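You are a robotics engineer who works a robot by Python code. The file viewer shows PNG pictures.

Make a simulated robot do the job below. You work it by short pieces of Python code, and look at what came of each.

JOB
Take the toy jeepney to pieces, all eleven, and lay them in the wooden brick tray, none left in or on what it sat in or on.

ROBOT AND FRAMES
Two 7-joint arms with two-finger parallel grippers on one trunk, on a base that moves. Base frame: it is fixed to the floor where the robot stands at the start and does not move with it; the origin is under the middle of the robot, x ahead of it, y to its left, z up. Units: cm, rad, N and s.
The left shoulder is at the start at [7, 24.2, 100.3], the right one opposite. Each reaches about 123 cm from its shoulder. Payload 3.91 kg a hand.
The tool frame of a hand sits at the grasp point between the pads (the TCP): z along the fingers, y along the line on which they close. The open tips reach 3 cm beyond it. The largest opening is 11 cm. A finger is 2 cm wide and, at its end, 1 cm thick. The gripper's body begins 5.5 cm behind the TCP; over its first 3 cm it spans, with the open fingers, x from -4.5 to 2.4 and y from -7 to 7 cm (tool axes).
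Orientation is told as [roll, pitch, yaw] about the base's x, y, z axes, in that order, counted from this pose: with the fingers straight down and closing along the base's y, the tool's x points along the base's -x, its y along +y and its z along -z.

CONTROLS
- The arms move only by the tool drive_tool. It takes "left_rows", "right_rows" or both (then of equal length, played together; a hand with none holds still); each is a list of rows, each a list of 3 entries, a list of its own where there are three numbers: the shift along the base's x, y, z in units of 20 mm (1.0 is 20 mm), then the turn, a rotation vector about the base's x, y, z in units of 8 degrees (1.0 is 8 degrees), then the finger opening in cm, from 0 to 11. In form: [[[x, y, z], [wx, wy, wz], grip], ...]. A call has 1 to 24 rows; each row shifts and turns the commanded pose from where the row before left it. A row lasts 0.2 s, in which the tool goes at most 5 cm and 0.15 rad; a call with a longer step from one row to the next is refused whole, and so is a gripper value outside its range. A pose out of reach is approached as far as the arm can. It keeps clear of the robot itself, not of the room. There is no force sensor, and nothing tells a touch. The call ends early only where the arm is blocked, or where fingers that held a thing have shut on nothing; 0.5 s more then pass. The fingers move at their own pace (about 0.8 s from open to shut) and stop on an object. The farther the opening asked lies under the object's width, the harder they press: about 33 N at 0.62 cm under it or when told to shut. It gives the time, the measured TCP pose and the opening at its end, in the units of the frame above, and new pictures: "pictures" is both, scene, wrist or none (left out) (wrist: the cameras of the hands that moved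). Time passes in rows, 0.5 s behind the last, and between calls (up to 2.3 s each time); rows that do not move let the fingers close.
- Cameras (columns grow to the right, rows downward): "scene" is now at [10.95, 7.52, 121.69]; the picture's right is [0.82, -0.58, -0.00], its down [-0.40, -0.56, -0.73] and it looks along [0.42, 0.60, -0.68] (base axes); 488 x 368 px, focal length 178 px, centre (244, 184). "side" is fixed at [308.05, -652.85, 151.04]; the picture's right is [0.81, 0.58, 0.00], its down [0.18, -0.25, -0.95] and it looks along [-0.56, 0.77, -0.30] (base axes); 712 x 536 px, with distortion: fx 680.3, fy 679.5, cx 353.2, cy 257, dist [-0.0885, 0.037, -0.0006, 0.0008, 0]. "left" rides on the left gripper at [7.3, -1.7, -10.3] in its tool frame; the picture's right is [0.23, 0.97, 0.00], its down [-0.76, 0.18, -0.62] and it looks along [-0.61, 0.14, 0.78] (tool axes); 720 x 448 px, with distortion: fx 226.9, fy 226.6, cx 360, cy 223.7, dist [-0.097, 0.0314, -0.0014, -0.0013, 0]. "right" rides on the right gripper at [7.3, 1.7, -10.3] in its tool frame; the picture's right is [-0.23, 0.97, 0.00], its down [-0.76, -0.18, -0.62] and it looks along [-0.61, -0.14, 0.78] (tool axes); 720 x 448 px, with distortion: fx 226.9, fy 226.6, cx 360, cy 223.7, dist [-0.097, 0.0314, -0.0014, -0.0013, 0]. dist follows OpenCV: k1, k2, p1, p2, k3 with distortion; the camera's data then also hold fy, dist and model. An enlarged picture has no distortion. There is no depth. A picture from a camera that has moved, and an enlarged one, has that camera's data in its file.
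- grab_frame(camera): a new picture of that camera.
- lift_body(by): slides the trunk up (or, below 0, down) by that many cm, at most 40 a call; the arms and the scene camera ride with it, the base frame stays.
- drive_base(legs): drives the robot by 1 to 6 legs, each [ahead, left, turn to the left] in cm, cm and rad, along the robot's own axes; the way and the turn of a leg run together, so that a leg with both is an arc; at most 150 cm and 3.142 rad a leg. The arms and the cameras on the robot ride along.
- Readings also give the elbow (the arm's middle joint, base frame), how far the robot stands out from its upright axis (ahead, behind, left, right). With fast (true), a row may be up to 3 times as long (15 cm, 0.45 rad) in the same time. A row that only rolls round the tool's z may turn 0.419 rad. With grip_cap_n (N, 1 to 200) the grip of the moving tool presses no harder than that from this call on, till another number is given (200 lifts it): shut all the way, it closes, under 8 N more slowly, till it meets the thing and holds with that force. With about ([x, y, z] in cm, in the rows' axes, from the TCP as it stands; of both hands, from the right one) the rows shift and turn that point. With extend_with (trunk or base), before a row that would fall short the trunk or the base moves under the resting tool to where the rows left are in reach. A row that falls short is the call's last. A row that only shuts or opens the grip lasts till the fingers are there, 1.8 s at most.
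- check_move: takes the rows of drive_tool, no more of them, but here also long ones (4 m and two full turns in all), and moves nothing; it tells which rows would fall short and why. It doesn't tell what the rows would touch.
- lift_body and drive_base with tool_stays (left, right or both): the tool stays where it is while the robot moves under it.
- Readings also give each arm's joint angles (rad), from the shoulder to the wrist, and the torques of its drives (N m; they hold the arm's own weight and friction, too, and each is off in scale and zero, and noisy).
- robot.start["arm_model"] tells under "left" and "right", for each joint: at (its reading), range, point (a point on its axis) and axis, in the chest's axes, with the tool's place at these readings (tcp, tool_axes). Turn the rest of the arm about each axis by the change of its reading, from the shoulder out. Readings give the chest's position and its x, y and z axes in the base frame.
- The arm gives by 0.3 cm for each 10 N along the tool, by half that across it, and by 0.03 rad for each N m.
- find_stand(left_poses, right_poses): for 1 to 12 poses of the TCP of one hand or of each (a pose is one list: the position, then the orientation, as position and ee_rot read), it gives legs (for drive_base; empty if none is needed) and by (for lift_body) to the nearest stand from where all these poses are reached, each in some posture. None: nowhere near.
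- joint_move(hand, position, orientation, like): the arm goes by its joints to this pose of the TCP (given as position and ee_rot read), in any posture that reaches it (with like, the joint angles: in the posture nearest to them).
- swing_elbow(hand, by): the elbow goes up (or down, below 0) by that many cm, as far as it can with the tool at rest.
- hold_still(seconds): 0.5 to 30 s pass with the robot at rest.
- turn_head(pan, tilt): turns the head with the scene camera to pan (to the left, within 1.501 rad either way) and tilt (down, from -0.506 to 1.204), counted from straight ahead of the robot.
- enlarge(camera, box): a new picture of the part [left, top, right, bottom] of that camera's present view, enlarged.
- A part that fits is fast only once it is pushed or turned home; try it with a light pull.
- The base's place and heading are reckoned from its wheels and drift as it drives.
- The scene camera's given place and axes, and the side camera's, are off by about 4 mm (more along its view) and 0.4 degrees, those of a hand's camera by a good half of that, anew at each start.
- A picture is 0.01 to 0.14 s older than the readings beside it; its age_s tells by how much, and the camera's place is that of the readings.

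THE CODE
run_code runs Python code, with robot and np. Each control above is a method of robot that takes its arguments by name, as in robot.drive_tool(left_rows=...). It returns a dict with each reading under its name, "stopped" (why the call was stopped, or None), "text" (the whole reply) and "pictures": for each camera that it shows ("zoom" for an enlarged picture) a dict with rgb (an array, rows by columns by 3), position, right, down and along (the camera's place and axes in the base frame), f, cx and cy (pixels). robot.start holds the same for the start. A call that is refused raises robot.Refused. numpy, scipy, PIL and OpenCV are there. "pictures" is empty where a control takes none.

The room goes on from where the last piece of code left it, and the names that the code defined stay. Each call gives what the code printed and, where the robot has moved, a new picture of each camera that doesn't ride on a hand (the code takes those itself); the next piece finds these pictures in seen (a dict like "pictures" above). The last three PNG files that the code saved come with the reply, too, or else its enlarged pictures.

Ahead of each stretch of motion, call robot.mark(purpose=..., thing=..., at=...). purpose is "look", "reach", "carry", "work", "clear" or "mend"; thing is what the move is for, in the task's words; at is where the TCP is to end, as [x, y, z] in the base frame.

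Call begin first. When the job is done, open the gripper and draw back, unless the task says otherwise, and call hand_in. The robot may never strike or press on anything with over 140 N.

Request:
begin()

```text
The code runs in /workdir/runs/start0.
time: 0.0
left_position: [59.38, 65.64, 113.21]
left_ee_rot: [0.0, 0.001, -0.001]
left_opening: 11.01
left_joint angles: [2.58, 1.389, -2.073, 1.73, 1.817, -2.025, 0.353]
left_joint torques: [24.53, -36.09, 18.62, -5.75, 0.11, -0.6, 0.27]
left_elbow: [15.25, 76.73, 110.42]
right_position: [87.59, 15.15, 110.66]
right_ee_rot: [-0.003, 0.0, 0.0]
right_opening: 10.98
right_joint angles: [1.812, 0.066, -1.34, 1.063, -1.478, 1.892, -2.101]
right_joint torques: [72.55, 5.1, 22.11, -0.77, 0.45, -0.06, -0.08]
right_elbow: [59.49, -24.23, 114.26]
trunk travel left (down, up): [-44.8, 49.2]
robot x, y, heading: [0.26, -0.28, 0.005]
stands out: [93.8, 27.0, 85.4, 32.9]
chest position: [0.99, 0.6, 100.2]
chest axes: [[1.0, 0.0, -0.009], [0.0, 1.0, -0.0053], [0.009, 0.0053, 0.9999]]
head pan, tilt: [0.956, 0.742]
at 0 s; pictures: scene, side
```

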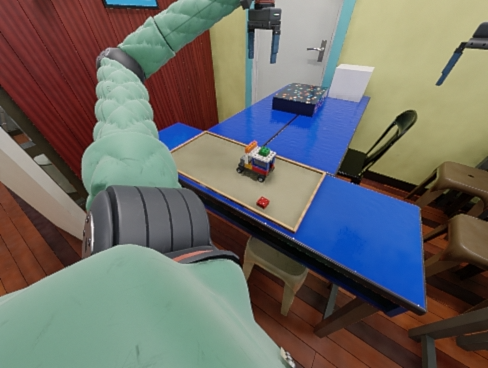

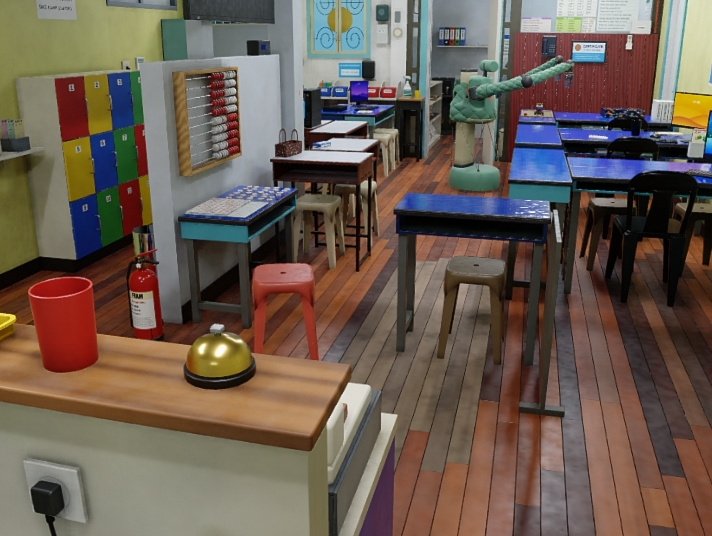

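```python
from PIL import Image
import json
def save(p,name,scale=1):
    im=Image.fromarray(p['rgb'])
    if scale!=1: im=im.resize((int(im.width*scale),int(im.height*scale)),Image.LANCZOS)
    im.save(name)
r=robot.enlarge(camera='scene',box=[225,130,295,190]); z1=r['pictures']['zoom']; save(z1,'z1.png')
print({k:v for k,v in z1.items() if k!='rgb'},z1['rgb'].shape)
r=robot.enlarge(camera='scene',box=[160,110,340,245]); z2=r['pictures']['zoom']; save(z2,'z2.png')
r=robot.grab_frame(camera='left'); L0=r['pictures']['left']; save(L0,'l0.png')
print({k:v for k,v in L0.items() if k!='rgb'})
print(robot.start['arm_model'])
```

```text
{'position': array([ 10.95,   7.52, 121.69]), 'right': array([ 0.817 , -0.5767, -0.0042]), 'down': array([-0.3959, -0.5555, -0.7312]), 'along': array([ 0.4193,  0.599 , -0.6822]), 'f': 1093.0, 'cx': 145.9, 'cy': 331.2, 'age_s': 0.099} (368, 488, 3)
{'position': array([ 51.98,  63.77, 123.73]), 'right': array([-2.286e-01,  9.735e-01, -4.000e-04]), 'down': array([0.7618, 0.1792, 0.6226]), 'along': array([ 0.6061,  0.142 , -0.7826]), 'f': 226.9, 'cx': 360.0, 'cy': 223.7, 'fy': 226.6, 'dist': array([-0.097 ,  0.0314, -0.0014, -0.0013,  0.    ]), 'model': 'radial', 'age_s': 0.089}
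{'left': {'at': [2.57995, 1.39015, -2.07293, 1.73014, 1.81636, -2.02406, 0.35186], 'range': [[-1.15192, 2.96706], [-0.40143, 2.56563], [-2.56563, 2.56563], [0.03491, 2.51327], [-2.86234, 2.86234], [-2.00713, 2.00713], [-3.00197, 3.00197]], 'point': [[6.1, 15.05, 0.21], [6.1, 23.71, 0.26], [7.63, 39.66, 2.82], [14.4, 76.28, 10.59], [28.61, 74.77, 18.63], [57.01, 64.11, 33.88], [57.1, 64.17, 28.38]], 'axis': [[0.0, -1.0, -0.0053], [-0.8511, -0.0028, 0.5249], [-0.0943, -0.9829, -0.1582], [0.4975, 0.0911, -0.8627], [-0.8365, 0.314, -0.4492], [-0.344, -0.9388, -0.0157], [-0.0173, -0.0104, 0.9998]], 'slides': [False, False, False, False, False, False, False], 'tcp': [57.34, 64.31, 14.88], 'tool_axes': [[-0.9999, -0.0005, -0.0173], [-0.0007, 0.9999, 0.0104], [0.0173, 0.0104, -0.9998]]}, 'right': {'at': [1.8113, 0.06632, -1.34024, 1.06343, -1.47864, 1.89194, -2.10207], 'range': [[-1.15192, 2.96706], [-0.40143, 2.56563], [-2.56563, 2.56563], [0.03491, 2.51327], [-2.86234, 2.86234], [-2.00713, 2.00713], [-3.00197, 3.00197]], 'point': [[6.1, -16.12, 0.04], [6.1, -24.79, 0.0], [21.79, -25.88, 3.99], [58.42, -24.84, 14.2], [69.13, -13.79, 19.85], [85.26, 13.88, 31.1], [85.36, 13.93, 25.6]], 'axis': [[0.0, -1.0, -0.0053], [0.2468, 0.0052, -0.9691], [0.9669, -0.0676, 0.2459], [-0.255, -0.233, 0.9385], [0.4752, 0.8151, 0.3314], [-0.862, 0.5067, -0.0103], [0.0173, 0.0092, -0.9998]], 'slides': [False, False, False, False, False, False, False], 'tcp': [85.59, 14.05, 12.11], 'tool_axes': [[-0.9999, 0.0002, -0.0173], [0.0001, 1.0, 0.0092], [0.0173, 0.0092, -0.9998]]}}
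at 0 s; pictures: z1.png, z2.png, l0.png
```

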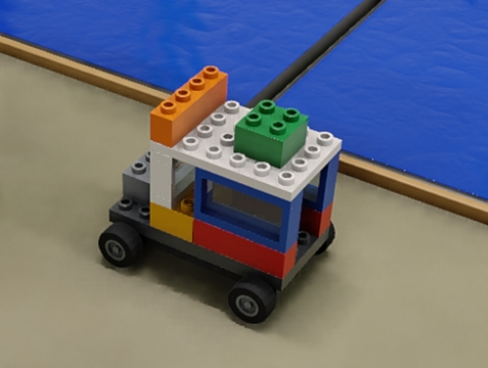

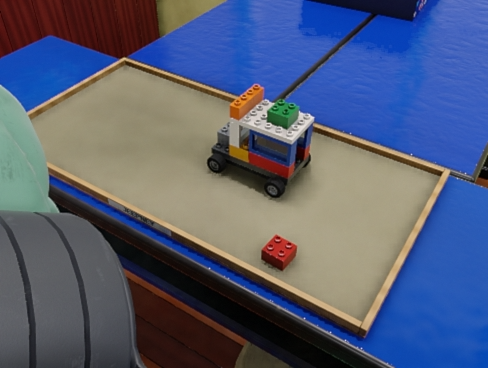

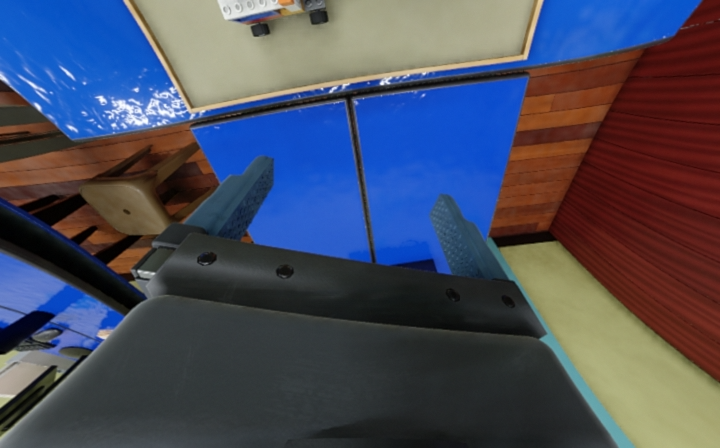

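```python
r=robot.enlarge(camera='scene',box=[232,136,284,186]); z1=r['pictures']['zoom']; save(z1,'z1.png',2)
print({k:v for k,v in z1.items() if k!='rgb'},z1['rgb'].shape)
r=robot.enlarge(camera='left',box=[200,0,350,80]); z2=r['pictures']['zoom']; save(z2,'z2.png')
r=robot.grab_frame(camera='right'); R0=r['pictures']['right']; save(R0,'r0.png')
```

```text
{'position': array([ 10.95,   7.52, 121.69]), 'right': array([ 0.817 , -0.5767, -0.0042]), 'down': array([-0.3959, -0.5555, -0.7312]), 'along': array([ 0.4193,  0.599 , -0.6822]), 'f': 1311.6, 'cx': 141.0, 'cy': 353.3, 'age_s': 0.099} (368, 488, 3)
at 0 s; pictures: z1.png, z2.png, r0.png
```

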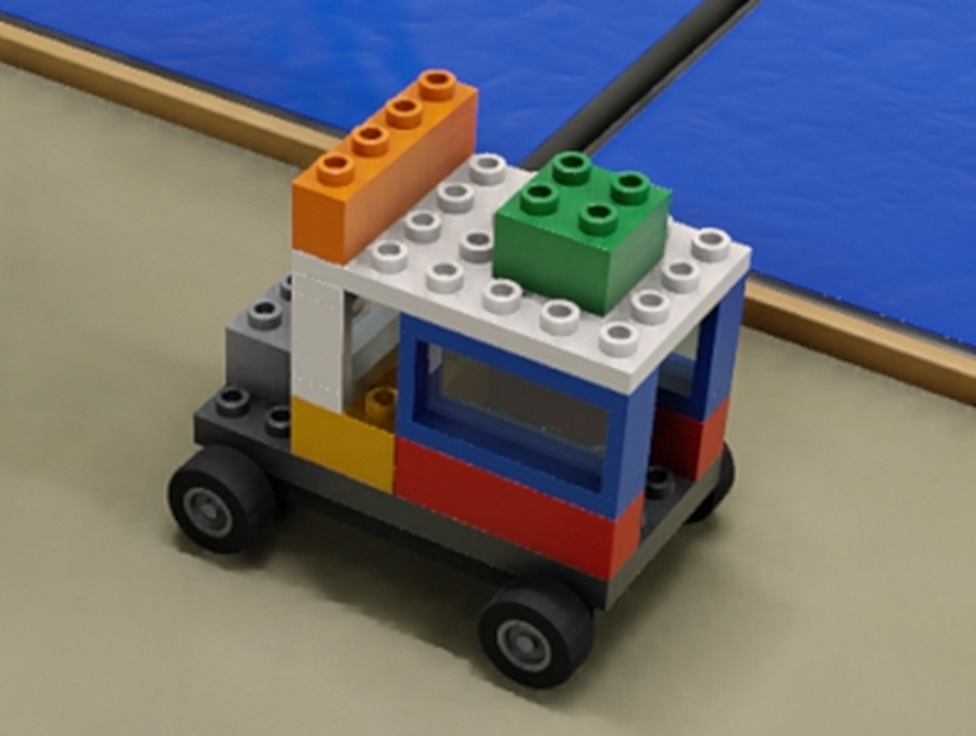

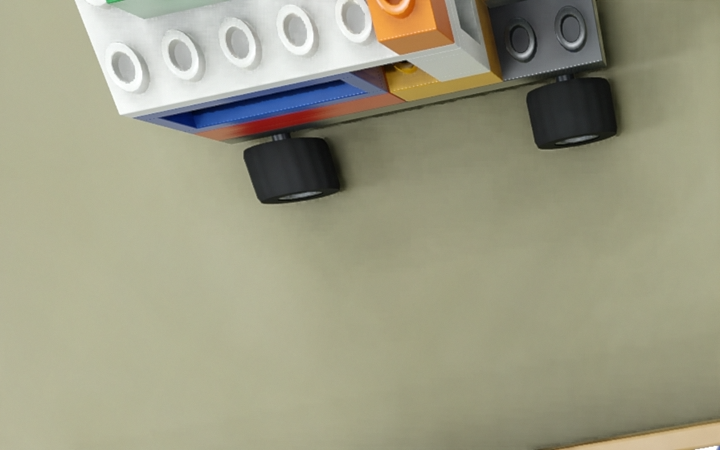

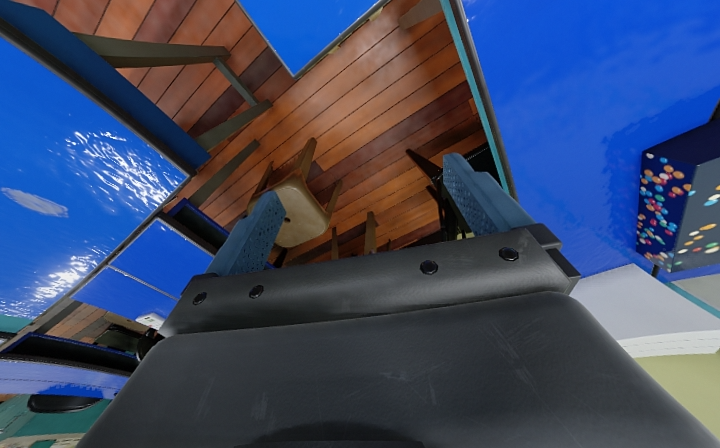

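```python
r=robot.enlarge(camera='side',box=[430,40,650,205]); zs=r['pictures']['zoom']; save(zs,'z1.png')
r=robot.enlarge(camera='side',box=[500,85,580,140]); zs2=r['pictures']['zoom']; save(zs2,'z2.png')
r=robot.grab_frame(camera='scene'); S0=r['pictures']['scene']; save(S0,'s0.png',2)
```

```text
at 0 s; pictures: z1.png, z2.png, s0.png
```

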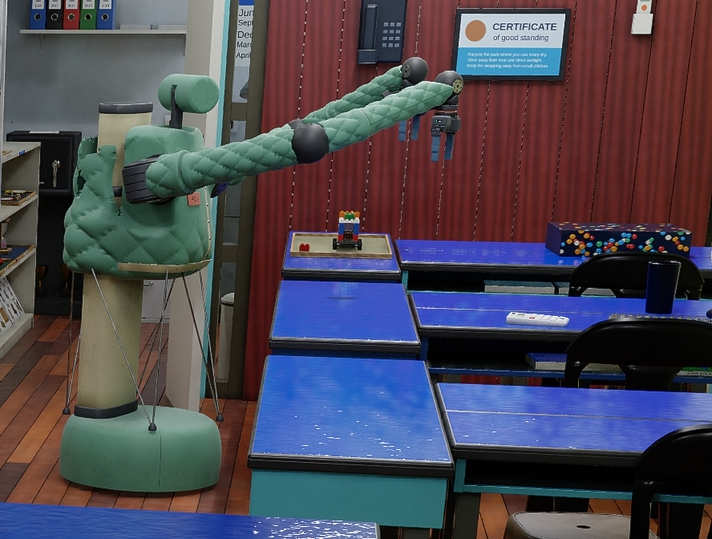

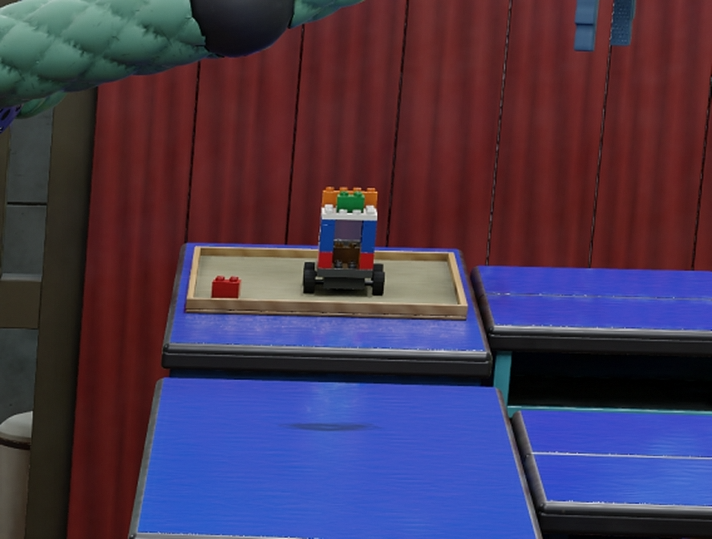

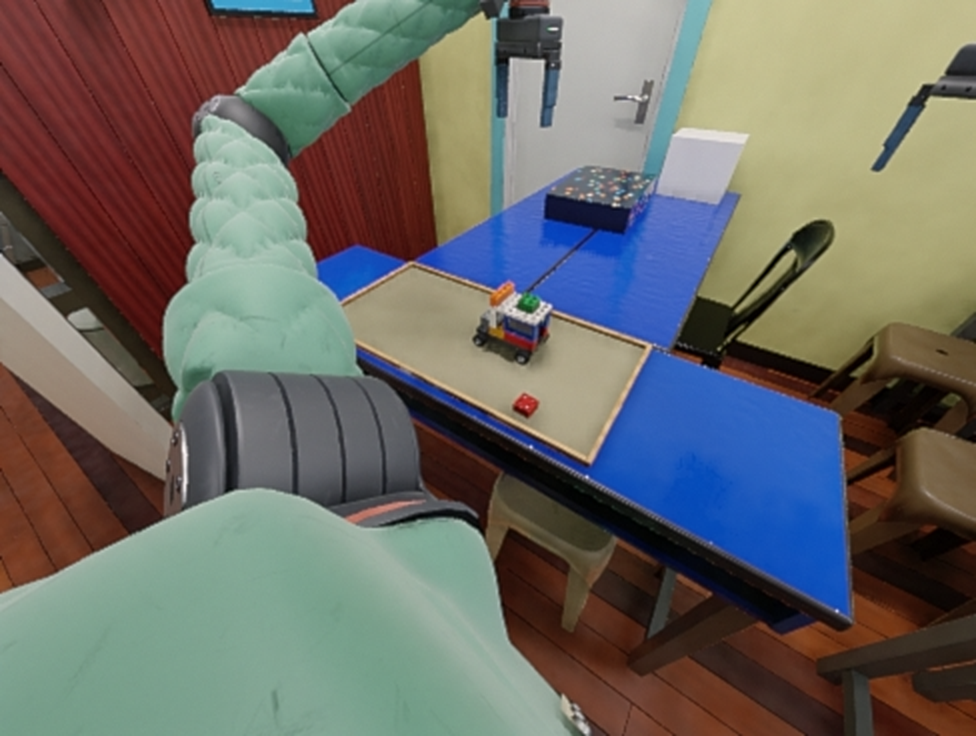

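```python
import cv2
from scipy.spatial.transform import Rotation as Rot
from scipy.optimize import least_squares
np.set_printoptions(precision=3,suppress=True,linewidth=150)
def camR(p):
    R=np.array([p['right'],p['down'],p['along']],float)
    u,s,vt=np.linalg.svd(R); return u@vt
def ray(p,uv):
    K=np.array([[p['f'],0,p['cx']],[0,p.get('fy',p['f']),p['cy']],[0,0,1.]])
    if p.get('dist') is not None:
        xy=cv2.undistortPointsIter(np.array([[uv]],float),K,np.array(p['dist'],float),None,None,(3,100,1e-9))[0,0]
    else: xy=[(uv[0]-K[0,2])/K[0,0],(uv[1]-K[1,2])/K[1,1]]
    d=camR(p).T@np.array([xy[0],xy[1],1]); return np.array(p['position'],float),d/np.linalg.norm(d)
def proj(p,P):
    P=np.atleast_2d(np.array(P,float)); c=(P-p['position'])@camR(p).T
    x=c[:,0]/c[:,2];y=c[:,1]/c[:,2]
    if p.get('dist') is not None:
        k1,k2,p1,p2,k3=p['dist']; r2=x*x+y*y; f=1+k1*r2+k2*r2**2+k3*r2**3
        x,y=x*f+2*p1*x*y+p2*(r2+2*x*x),y*f+p1*(r2+2*y*y)+2*p2*x*y
    return np.c_[p['f']*x+p['cx'],p.get('fy',p['f'])*y+p['cy']]
def onz(p,uv,z):
    o,d=ray(p,uv); return o+d*(z-o[2])/d[2]
def tri(*obs):
    A=np.zeros((3,3));b=np.zeros(3);rs=[]
    for p,uv in obs:
        o,d=ray(p,uv);M=np.eye(3)-np.outer(d,d);A+=M;b+=M@o;rs.append((o,M))
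    X=np.linalg.solve(A,b); return X,[round(float(np.linalg.norm(M@(X-o))),2) for o,M in rs]
print(tri((S0,(651/2,345/2)),(L0,(190,112)),(zs2,(467,307))))
print(tri((S0,(413/2,262/2)),(L0,(528,58)),(zs2,(455,252))))
print(tri((S0,(590/2,459/2)),(zs2,(185,298))))
# roof corner far rear top
print(tri((z1,(751/2,247/2)),(z2,(120,113)),(zs2,(377,212))))
print(tri((z1,(630/2,374/2)),(zs2,(321,211))))
```

```text
(array([66.998, 33.437, 78.744]), [0.81, 1.18, 1.04])
(array([44.966, 90.025, 79.609]), [1.02, 1.17, 1.05])
(array([36.923, 21.278, 80.003]), [0.43, 0.43])
(array([51.158, 45.596, 87.448]), [1.01, 1.57, 1.65])
(array([44.257, 41.559, 88.351]), [0.5, 0.5])
at 0 s; pictures: none, as the robot has not moved
```

```python
print(tri((S0,(651/2,345/2)),(L0,(190,112))))
print(tri((S0,(413/2,262/2)),(L0,(528,58))))
print(tri((z1,(751/2,247/2)),(z2,(120,113))))
# model: jeep frame: origin at rear centre of chassis plate top; u forward (to the front), v to the jeep's left (toward the robot), w up
# studs of the roof (top face centres); pitch p, brick height h
obs=[ # (col from rear, row from near side, level) , pixel in 2x z1
((0,0,'r'),(619,335)),((1,0,'r'),(559,313)),((2,0,'r'),(501,291)),((3,0,'r'),(444,271)),((4,0,'r'),(388,251)),
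((0,1,'r'),(651,301)),((0,2,'r'),(681,270)),((0,3,'r'),(711,239)),((4,1,'r'),(423,220)),((4,2,'r'),(456,192)),((4,3,'r'),(487,163)),((3,1,'r'),(478,241)),
((1,1,'g'),(598,213)),((2,1,'g'),(540,194)),((1,2,'g'),(630,182)),((2,2,'g'),(572,162)),
((5,0,'g'),(335,163)),((5,1,'g'),(370,134)),((5,2,'g'),(404,106)),((5,3,'g'),(437,79))]
obs2=[((0,3,'r'),(123,67)),((1,3,'r'),(179,54)),((2,3,'r'),(237,42)),((3,3,'r'),(295,29)),((4,3,'r'),(353,17))]
def J2B(q,uvw):
    x,y,z,th=q[:4]; c,s=np.cos(th),np.sin(th); uvw=np.atleast_2d(uvw)
    return np.c_[x+c*uvw[:,0]-s*uvw[:,1],y+s*uvw[:,0]+c*uvw[:,1],z+uvw[:,2]]
def res(q):
    p,h=q[4],q[5];o=[]
    for cam,ob,sc in((z1,obs,2),(z2,obs2,1)):
        for (i,j,l),uv in ob:
            P=J2B(q,[(i+.5)*p,(1.5-j)*p,h if l=='g' else 0])
            o+=list(proj(cam,P)[0]-(np.array(uv)+0.5)/sc+0.5)
    return np.array(o)
s=least_squares(res,[48,43,87,1.92,1.6,1.92]); print(s.x,np.abs(s.fun).max(),s.fun.std()); print(s.fun.reshape(-1,2))
```

```text
(array([68.261, 33.414, 77.217]), [0.11, 0.11])
(array([45.684, 92.007, 77.516]), [0.11, 0.11])
(array([52.277, 45.968, 85.698]), [0.14, 0.14])
[49.304 44.67  86.094  1.926  1.627  1.848] 8.228992830645097 2.4466247697073746
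[[ 2.582 -0.181]
 [ 2.416 -0.311]
 [ 1.9   -0.203]
 [ 1.513 -0.862]
 [ 1.235 -1.296]
 [ 3.229  0.46 ]
 [ 4.363  0.105]
 [ 5.007  0.232]
 [ 1.445 -0.829]
 [ 2.131 -1.417]
 [ 3.316 -1.08 ]
 [ 1.98  -1.211]
 [ 2.898  0.689]
 [ 2.033 -0.222]
 [ 3.6    0.868]
 [ 3.016  0.781]
 [ 0.408 -0.124]
 [ 1.191 -0.144]
 [ 1.93  -0.23 ]
 [ 2.646 -0.403]
 [-0.382 -6.261]
 [ 2.418 -4.214]
 [ 3.781 -3.271]
 [ 5.715 -1.435]
 [ 8.229 -0.707]]
at 0 s; pictures: none, as the robot has not moved
```

```python
r=robot.enlarge(camera='scene',box=[220,0,310,68]); g1=r['pictures']['zoom']; save(g1,'z1.png',2)
r=robot.enlarge(camera='scene',box=[400,15,488,90]); g2=r['pictures']['zoom']; save(g2,'z2.png',2)
r=robot.enlarge(camera='side',box=[535,52,590,94]); g3=r['pictures']['zoom']; save(g3,'z3.png',1.5)
print(z2['f'],z2['rgb'].shape,g3['f'],zs2['f'],zs2['rgb'].shape)
for uv in [(150,410),(60,310),(435,245)]:
    print(onz(S0,np.array(uv)/2,0))
for uv in [(358,245),(840,412),(850,620)]:
    print(onz(S0,np.array(uv)/2,75.5))
```

```text
1013.1 (450, 720, 3) 8363.7 5888.2 (539, 712, 3)
[-53.072 179.538   0.   ]
[-97.488 308.836   0.   ]
[134.134 256.034   0.   ]
[ 38.771 115.486  75.5  ]
[80.974  5.193 75.5  ]
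[48.148 -7.047 75.5  ]
at 0 s; pictures: z1.png, z2.png, z3.png
```

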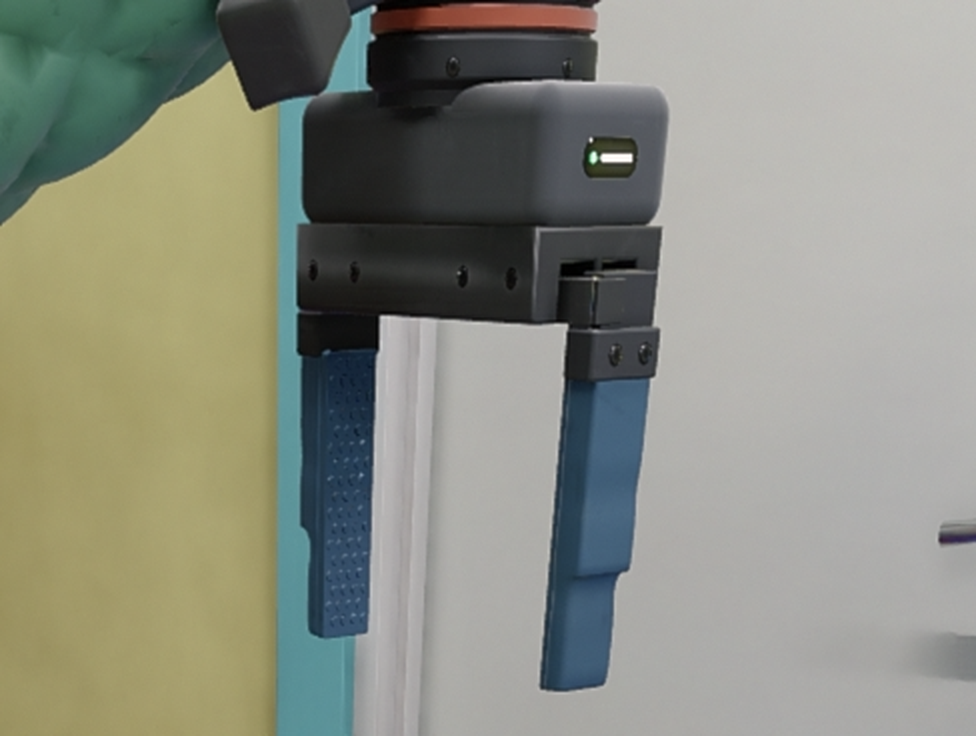

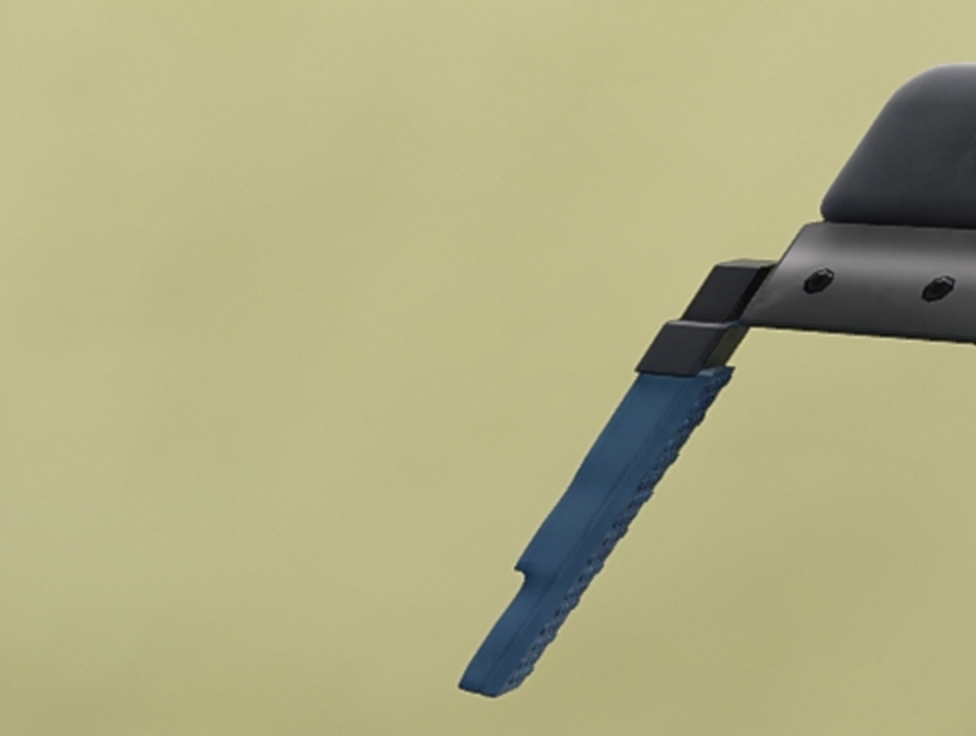

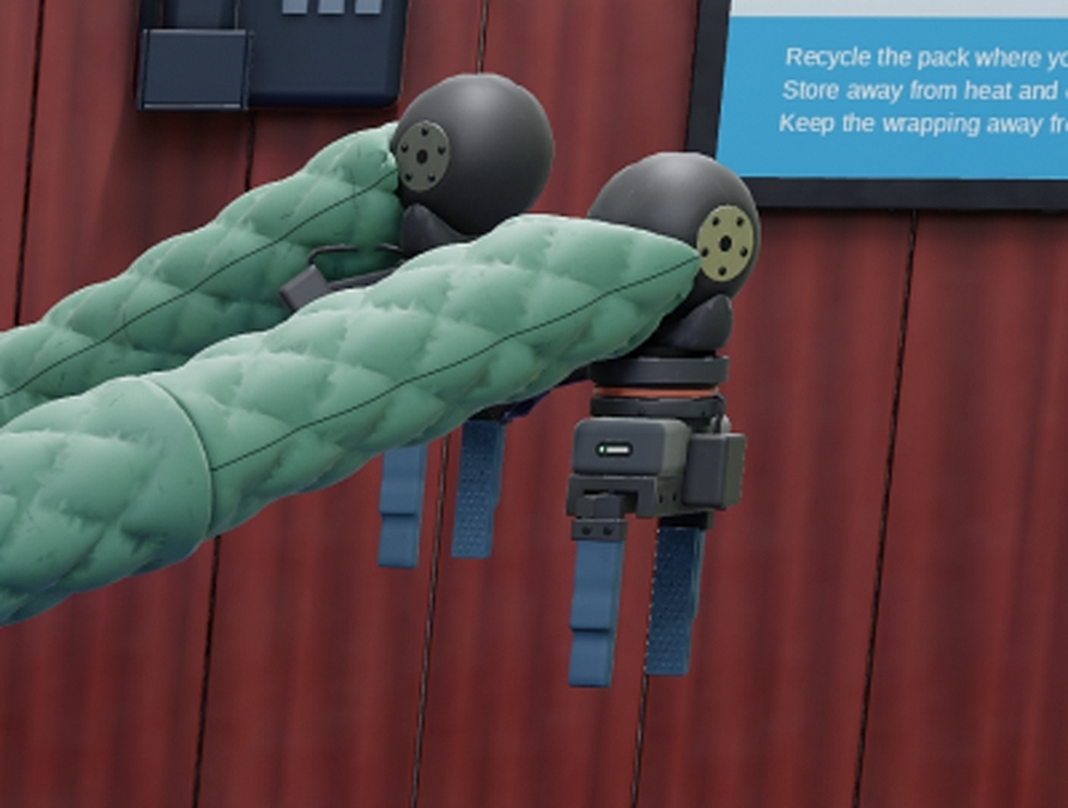

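```python
from PIL import ImageDraw
P_=1.6;H_=1.92
boxes={'chassis':(0,12.8,-3.2,3.2,-0.96,0),'redN':(0,6.4,1.6,3.2,0,1.92),'redF':(0,6.4,-3.2,-1.6,0,1.92),'yellow':(6.4,9.6,-3.2,3.2,0,1.92),
'hood':(9.6,12.8,-1.6,1.6,0,1.92),'winN':(0,6.4,1.6,3.2,1.92,5.76),'winF':(0,6.4,-3.2,-1.6,1.92,5.76),'screen':(8,9.6,-3.2,3.2,1.92,5.76),
'roof':(0,9.6,-3.2,3.2,5.76,6.4),'orange':(8,9.6,-3.2,3.2,6.4,8.32),'green':(1.6,4.8,-1.6,1.6,6.4,8.32)}
def boxedges(b):
    c=np.array([[b[i],b[2+j],b[4+k]] for i in(0,1) for j in(0,1) for k in(0,1)])
    return [(c[a],c[e]) for a in range(8) for e in range(a+1,8) if bin(a^e).count('1')==1]
def overlay(p,segs,name,scale=2,pts=()):
    im=Image.fromarray(p['rgb']); im=im.resize((int(im.width*scale),int(im.height*scale)),Image.LANCZOS); d=ImageDraw.Draw(im)
    for a,b,col in segs:
        uv=(proj(p,np.linspace(a,b,8))+0.5)*scale-0.5
        d.line([tuple(x) for x in uv],fill=col,width=1)
    for P,col in pts:
        x,y=(proj(p,P)[0]+0.5)*scale-0.5; d.ellipse([x-2,y-2,x+2,y+2],fill=col)
    im.save(name)
def jsegs(q,names=None,col=(255,0,255)):
    return [(J2B(q,a)[0],J2B(q,b)[0],col) for n in (names or boxes) for a,b in boxedges(boxes[n])]
def res(q):
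    o=[]
    for (i,j,l),uv in obs:
        P=J2B([q[0],q[1],q[2],q[3]],[(i+.5)*P_,(1.5-j)*P_,6.85+(H_ if l=='g' else 0)])
        o+=list(proj(z1,P)[0]-(np.array(uv)+0.5)/2+0.5)
    return np.array(o)
s=least_squares(res,[49,44,79,1.92]); print(s.x,s.fun.std()); qS=s.x
overlay(z1,jsegs(qS),'o1.png',2.5)
def B2J(q,P):
    P=np.atleast_2d(P)-np.array(q[:3]); c,s=np.cos(q[3]),np.sin(q[3]); return np.c_[c*P[:,0]+s*P[:,1],-s*P[:,0]+c*P[:,1],P[:,2]]
def onv(p,uv,q,v):
    o,d=ray(p,uv); a=B2J(q,o)[0]; b=B2J(q,o+d)[0]-a; return a+b*(v-a[1])/b[1]
for v in (4.8,5.0): print(onv(z1,(523/2,643/2),qS,v),onv(z1,(207/2,512/2),qS,v))
R0_=np.diag([-1.,1,-1])
def e2R(e): return Rot.from_euler('xyz',e).as_matrix()@R0_
def R2e(R): return Rot.from_matrix(R@R0_.T).as_euler('xyz')
def toolR(q,tilt):
    # closing along v, tool x to the rear; tilt>0: the hand leans to the jeep's front (deg)
    U=np.array([np.cos(q[3]),np.sin(q[3]),0]);W=np.array([0,0,1.]);t=np.radians(tilt)
    z=-np.sin(t)*U-np.cos(t)*W; x=-np.cos(t)*U+np.sin(t)*W
    return np.c_[x,np.cross(z,x),z]
def tip2tcp(q,uvw,R,back=0): return J2B(q,uvw)[0]-(3+back)*R[:,2]
print([k for k in robot.start.keys()])
```

```text
[49.319 44.945 79.106  1.937] 0.30154745551293805
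[ 1.438  4.8   -1.44 ] [11.178  4.8   -1.528]
[ 1.336  5.    -1.242] [11.032  5.    -1.33 ]
['stopped', 'text', 'time', 'left_position', 'left_ee_rot', 'left_opening', 'left_joint angles', 'left_joint torques', 'left_elbow', 'right_position', 'right_ee_rot', 'right_opening', 'right_joint angles', 'right_joint torques', 'right_elbow', 'trunk travel left (down, up)', 'robot x, y, heading', 'stands out', 'chest position', 'chest axes', 'head pan, tilt', 'pictures', 'arm_model']
at 0 s; pictures: o1.png
```

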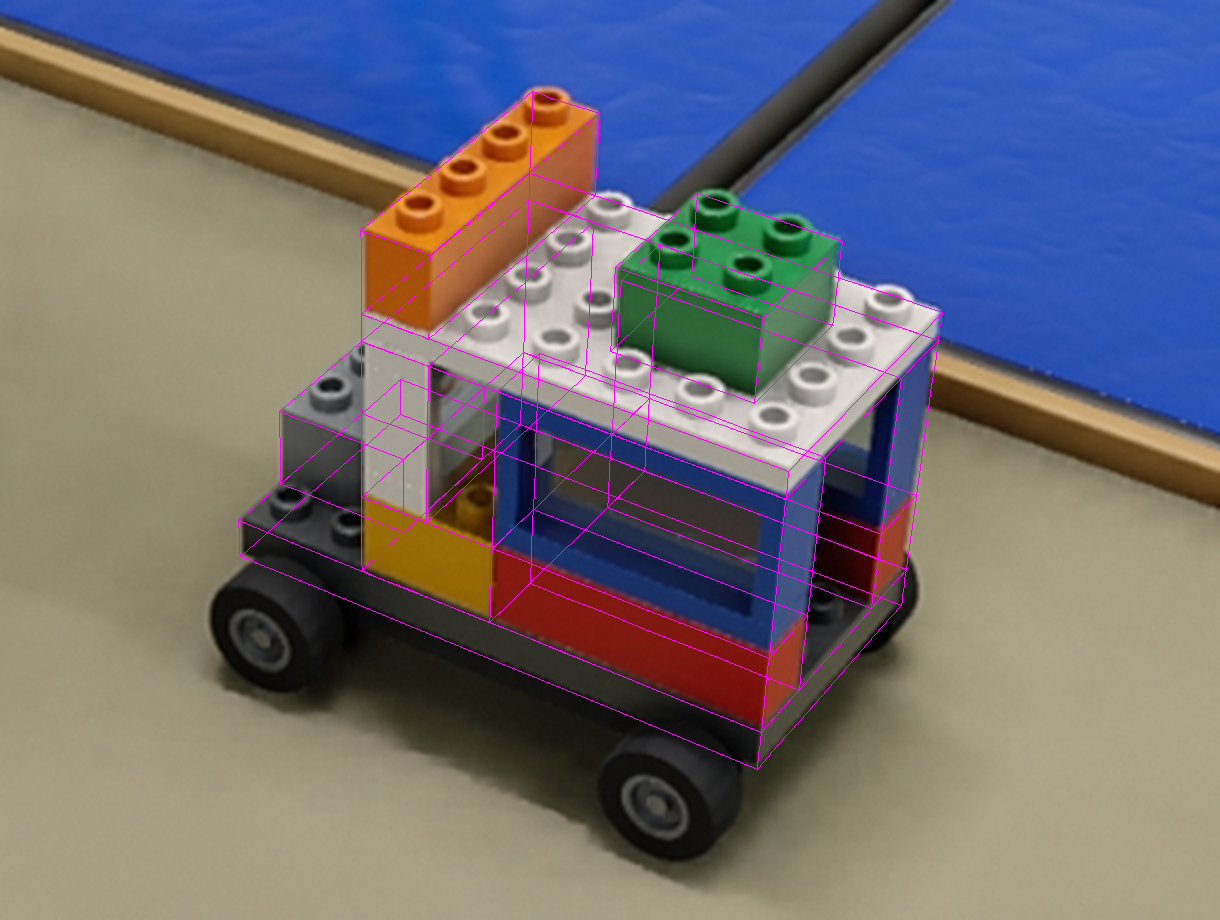

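```python
from scipy.spatial.transform import Slerp
ST=dict(robot.start)
CMD={h:[np.array(ST[h+'_position'],float),e2R(ST[h+'_ee_rot']),11.0] for h in('left','right')}
def plan(start,wps,smooth=1.6):
    # wps: (pos,R,grip,cm per row). Returns poses per row, eased and with rounded corners
    ps=[start[0]];Rs=[start[1]];gs=[start[2]];ts=[0.]
    for p,R,g,v in wps:
        R=Rs[-1] if R is None else R; g=gs[-1] if g is None else g
        a=Rot.from_matrix(R@Rs[-1].T).magnitude()
        ts.append(ts[-1]+max(np.linalg.norm(p-ps[-1])/v,a/0.135,1e-3)); ps.append(np.array(p,float));Rs.append(R);gs.append(g)
    ps=np.array(ps);T=ts[-1];n=int(np.ceil(T+smooth));sl=Slerp(ts,Rot.from_matrix(np.array(Rs)));out=[]
    for k in range(1,n+1):
        t=np.clip(k*(T+smooth)/n-np.linspace(0,smooth,17),0,T)
        out.append([np.array([np.interp(t,ts,ps[:,i]).mean() for i in range(3)]),sl(t).mean().as_matrix(),float(np.interp(t,ts,gs).mean())])
    out[-1]=[ps[-1],Rs[-1],gs[-1]]
    # the grip goes in one step, at the start of its leg
    for k in range(n):
        t=np.clip((k+1)*(T+smooth)/n-smooth/2,1e-6,T); out[k][2]=gs[min(int(np.searchsorted(ts,t)),len(gs)-1)]
    return out
def torows(start,poses):
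    rows=[];p0,R0=start[0],start[1]
    for p,R,g in poses:
        rows.append([[float(x) for x in (p-p0)/2],[float(x) for x in Rot.from_matrix(R@R0.T).as_rotvec()/np.radians(8)],float(g)]);p0,R0=p,R
    return rows
def upd(r):
    for k in r:
        if k not in('pictures',): ST[k]=r[k]
def meas(h): return np.array(ST[h+'_position'],float),e2R(ST[h+'_ee_rot'])
def rep(h):
    p,R=meas(h); tip=B2J(Q[h],p+3*R[:,2])[0]
    print(h,'t',ST['time'],'tip uvw',tip,'err',p-CMD[h][0],'rot err',Rot.from_matrix(R@CMD[h][1].T).as_rotvec(),'open',ST[h+'_opening'],'\n   q',np.array(ST[h+'_joint angles']),'tau',np.array(ST[h+'_joint torques']),'elbow',ST[h+'_elbow'],'chest z',ST['chest position'][2])
def play(pictures='none',**kw):
    hs={h:list(kw.pop(h)) for h in('left','right') if h in kw}; n=max(len(v) for v in hs.values())
    for h in hs: hs[h]+= [hs[h][-1]]*(n-len(hs[h]))
    for i in range(0,n,24):
        a={h+'_rows':torows(CMD[h],hs[h][i:i+24]) for h in hs}
        if i+24>=n and pictures!='none': a['pictures']=pictures
        r=robot.drive_tool(**a,**kw); upd(r)
        for h in hs: CMD[h]=list(hs[h][i:i+24][-1])
        if r['stopped']:
            print('STOPPED',r['stopped'],r['text'])
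            for h in hs: CMD[h][0],CMD[h][1]=meas(h)
            break
    for h in hs: rep(h)
    return r
def go(h,wps,smooth=1.6,**kw): return play(**{h:plan(CMD[h],wps,smooth)},**kw)
def grip(h,g,**kw): return play(**{h:[[CMD[h][0],CMD[h][1],g]]},**kw)
def chk(h,wps):
    poses=[];R=CMD[h][1]
    for w in wps:
        R=R if w[1] is None else w[1]; poses.append([np.array(w[0]),R,CMD[h][2]])
    print(robot.check_move(**{h+'_rows':torows(CMD[h],poses)})['text'])
def mark(purpose,thing,at): robot.mark(purpose=purpose,thing=thing,at=[round(float(x),1) for x in at])
Q={'left':np.array([49.25,44.9,79.1,1.937]),'right':np.array([49.25,44.9,79.1,1.937])}
AM=robot.start['arm_model']
def fk(h,q):
    m=AM[h];R=np.eye(3);t=np.zeros(3);pts=[]
    for i in range(7):
        a=np.array(m['axis'][i]);a=a/np.linalg.norm(a);p=np.array(m['point'][i]);Ri=Rot.from_rotvec(a*(q[i]-m['at'][i])).as_matrix()
        pts.append(R@p+t); t=R@(p-Ri@p)+t;R=R@Ri
    C=np.array(ST['chest axes']).T;c=np.array(ST['chest position'])
    return C@(R@np.array(m['tcp'])+t)+c,C@R@np.array(m['tool_axes']).T,np.array(pts)@C.T+c
def ik(h,p,R,q0,ez=None):
    rg=np.array(AM[h]['range'])
    def f(q):
        a,b,pts=fk(h,q); return np.r_[a-p,30*Rot.from_matrix(b@R.T).as_rotvec(),0.05*(q-q0),0 if ez is None else 0.1*(pts[3][2]-ez)]
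    s=least_squares(f,np.clip(q0,rg[:,0]+.01,rg[:,1]-.01),bounds=(rg[:,0],rg[:,1])); return s.x,np.linalg.norm(s.fun[:6]),fk(h,s.x)[2][3]
print(fk('left',ST['left_joint angles'])[0],fk('right',ST['right_joint angles'])[0])
RL=toolR(Q['left'],60); pre=tip2tcp(Q['left'],[5,0,1.7],RL,9); hold=tip2tcp(Q['left'],[5,0,1.7],RL)
chk('left',[(pre,RL),(hold,RL),(tip2tcp(Q['left'],[5,0,-.8],RL),RL)])
q=np.array(ST['left_joint angles'])
for p,R,g in plan(CMD['left'],[(pre,RL,8.6,4),(hold,RL,8.6,4)])[1::2]:
    q,e,el=ik('left',p,R,q); print(q,round(e,2),el)
for tilt,uvw in((0,[3.2,0,14]),(0,[3.2,0,7]),(-30,[8.8,0,7]),(0,[-12,10,-3]),(-30,[-12,0,-3]),(-30,[4.6,0,-1])):
    RR=toolR(Q['right'],tilt);print(ik('right',tip2tcp(Q['right'],uvw,RR),RR,np.array([1.8,0,-1.34,1.3,1.66,-1.6,-.4])))
```

```text
[ 58.47   64.946 114.262] [ 86.672  14.736 111.528]
every row is in reach
[ 2.591  1.411 -2.135  1.723  1.887 -2.007  0.481] 0.0 [ 14.911  77.21  109.217]
[ 2.582  1.472 -2.152  1.751  2.002 -1.996  0.735] 0.0 [ 13.295  77.83  106.329]
[ 2.572  1.548 -2.164  1.785  2.102 -1.959  0.98 ] 0.0 [ 11.173  78.314 102.793]
[ 2.559  1.638 -2.169  1.827  2.179 -1.9    1.213] 0.0 [ 8.53  78.483 98.656]
[ 2.54   1.74  -2.164  1.875  2.231 -1.824  1.433] 0.0 [ 5.36  78.144 94.086]
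[ 2.512  1.851 -2.152  1.93   2.258 -1.731  1.638] 0.0 [ 1.669 77.141 89.377]
[ 2.474  1.968 -2.136  1.99   2.263 -1.625  1.828] 0.0 [-2.506 75.399 84.88 ]
[ 2.429  2.086 -2.121  2.053  2.249 -1.506  2.004] 0.0 [-7.079 72.924 80.91 ]
[ 2.41   2.127 -2.193  2.128  2.203 -1.363  2.084] 0.0 [-8.661 71.838 79.489]
[ 2.418  2.105 -2.283  2.17   2.164 -1.266  2.091] 0.0 [-7.722 72.298 79.859]
(array([ 1.766, -0.366, -1.444,  1.404,  1.741, -1.655, -0.149]), np.float64(2.9750966247975506e-05), array([ 55.265,  -1.408, 110.253]))
(array([ 1.689, -0.363, -1.515,  1.435,  1.678, -1.599, -0.135]), np.float64(3.269393492514839e-05), array([ 55.966,  -1.506, 106.276]))
(array([ 1.49 , -0.277, -1.415,  1.544,  1.556, -1.227, -0.135]), np.float64(6.624538940644051e-05), array([57.987, -5.844, 96.742]))
(array([ 1.578, -0.064, -1.618,  1.92 ,  1.561, -1.524,  0.047]), np.float64(8.352134367091127e-05), array([ 60.832, -17.031, 100.48 ]))
(array([ 1.35 ,  0.104, -1.457,  1.826,  1.508, -1.203, -0.256]), np.float64(8.666649276238022e-05), array([ 60.05 , -26.156,  88.837]))
(array([ 1.393, -0.191, -1.482,  1.617,  1.481, -1.182, -0.158]), np.float64(7.997516946474801e-05), array([ 58.723, -10.263,  91.353]))
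at 0 s; pictures: scene, side
```

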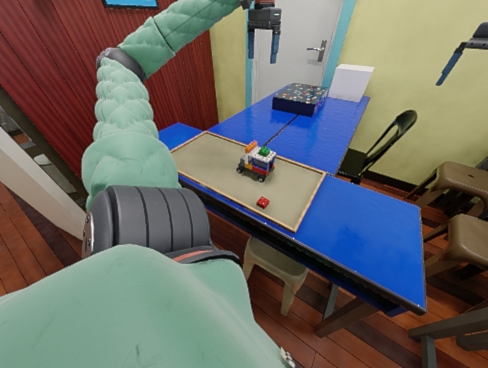

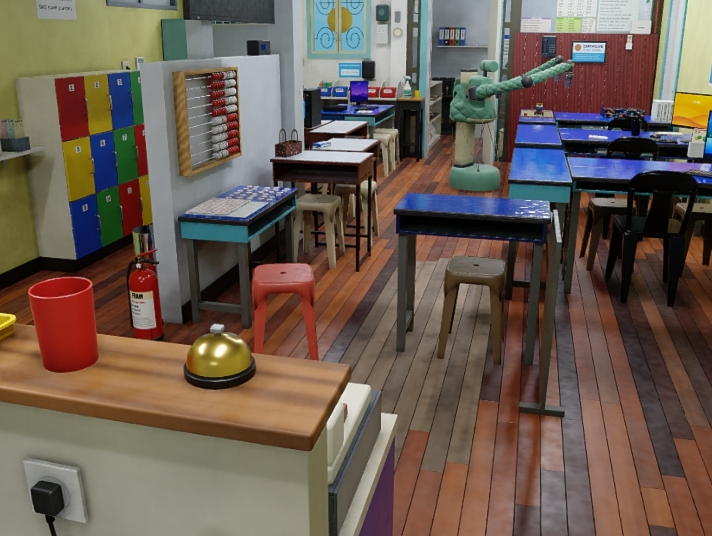

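```python
pre=tip2tcp(Q['left'],[5,0,1.7],RL,10)
mark('reach','toy jeepney (steady its cabin)',hold)
r=go('left',[(pre,RL,8.6,4)],pictures='wrist')
L1=r['pictures']['left']; L1['tool']=meas('left'); L1['open']=ST['left_opening']
overlay(L1,jsegs(Q['left']),'o1.png',2)
```

```text
left t 4.6 tip uvw [13.617  0.214  7.007] err [-0.188 -0.12   0.31 ] rot err [0.    0.003 0.004] open 8.6 
   q [ 2.368  2.138 -2.065  2.093  2.257 -1.456  2.082] tau [  0.62 -30.62  17.1    1.51   0.75   0.19   0.08] elbow [-10.17, 71.55, 80.44] chest z 100.45
at 5 s; pictures: scene, side, o1.png
```

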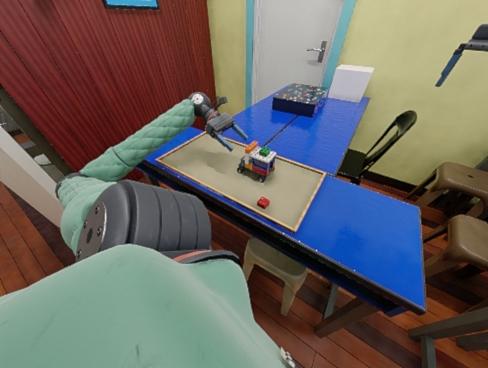

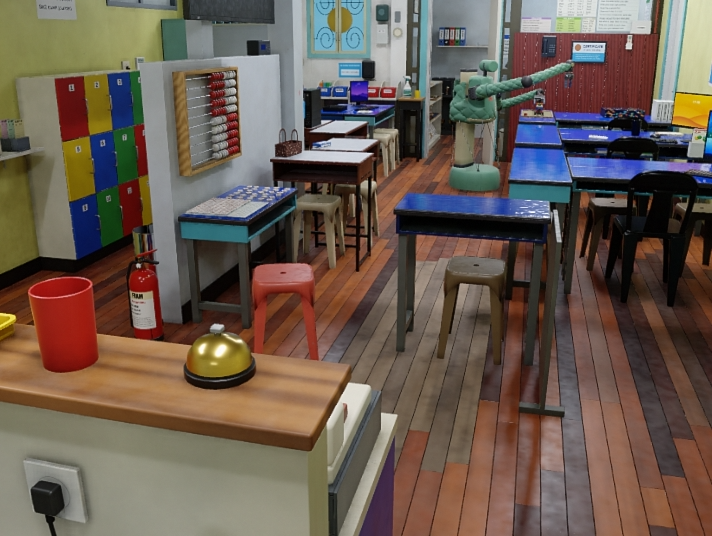

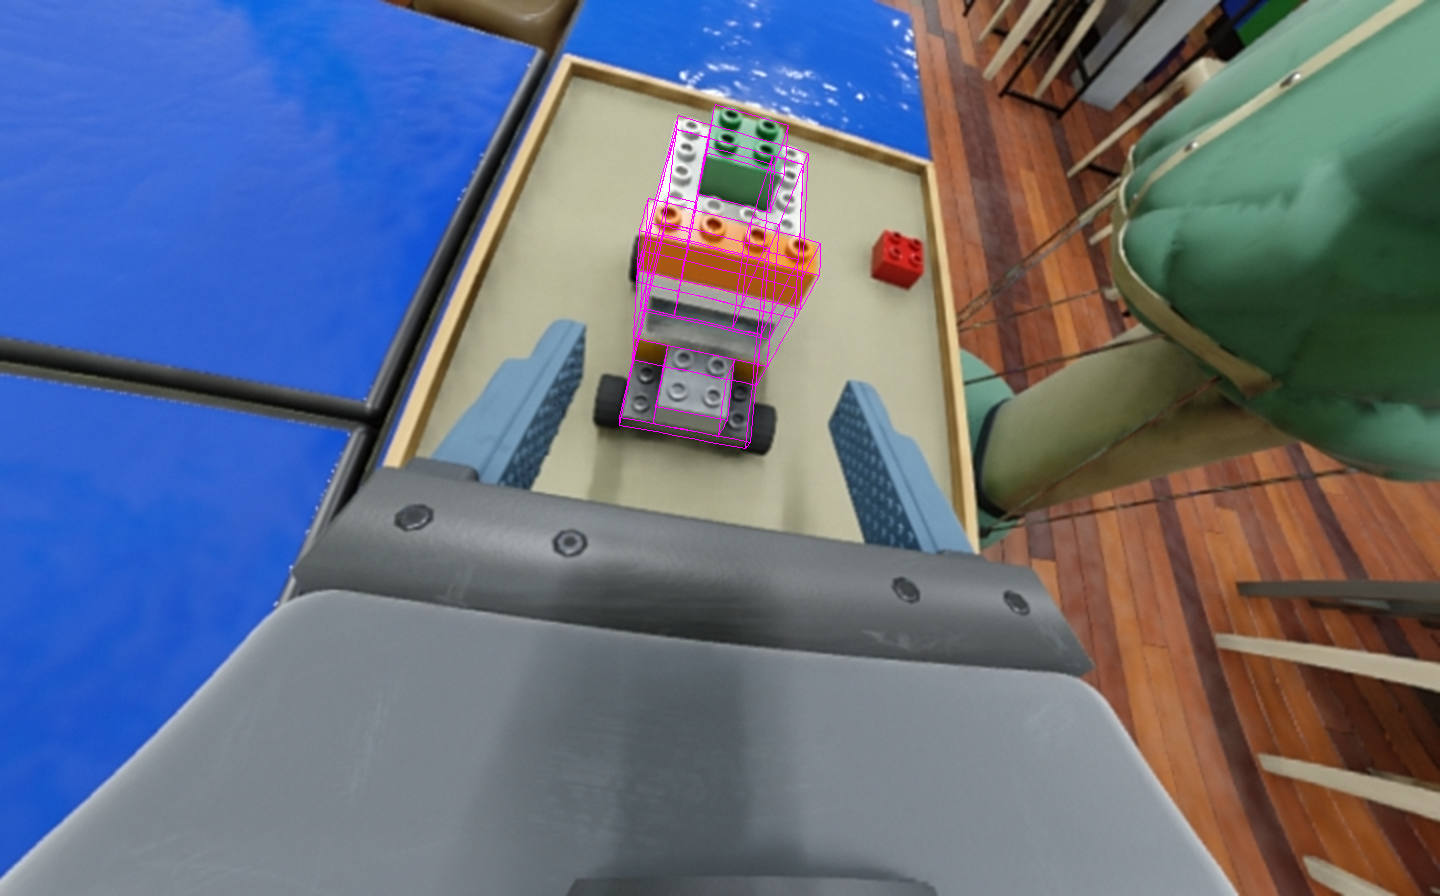

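```python
def fsegs(tool,op,col=(255,255,0)):
    p,R=tool;out=[]
    for s in(1,-1):
        for a,b in boxedges((-1,1,s*op/2,s*(op/2+1),0,3)): out.append((p+R@a,p+R@b,col))
    return out
def zoom(cam,box):
    r=robot.enlarge(camera=cam,box=[int(b) for b in box]); z=r['pictures']['zoom']
    z['tools']={h:(meas(h),ST[h+'_opening']) for h in('left','right')}; return z
def zat(cam,P,half):
    p=robot.grab_frame(camera=cam)['pictures'][cam]; c=proj(p,P)[0]; H,W=p['rgb'].shape[:2]; hh=half*H/W
    cx=np.clip(c[0],half,W-half);cy=np.clip(c[1],hh,H-hh)
    return zoom(cam,[cx-half,cy-hh,cx+half,cy+hh])
La=zoom('left',[270,125,450,237]); overlay(La,fsegs(meas('left'),8.6)+jsegs(Q['left'],['chassis','hood']),'o1.png',2)
Lb=zoom('left',[280,45,460,157]); overlay(Lb,jsegs(Q['left'],['roof','green','orange']),'o2.png',2)
Sa=zat('scene',J2B(Q['left'],[11,0,6]),42); overlay(Sa,fsegs(meas('left'),8.6)+jsegs(Q['left'],['chassis','roof']),'o3.png',2.5)
```

```text
at 5 s; pictures: o1.png, o2.png, o3.png
```

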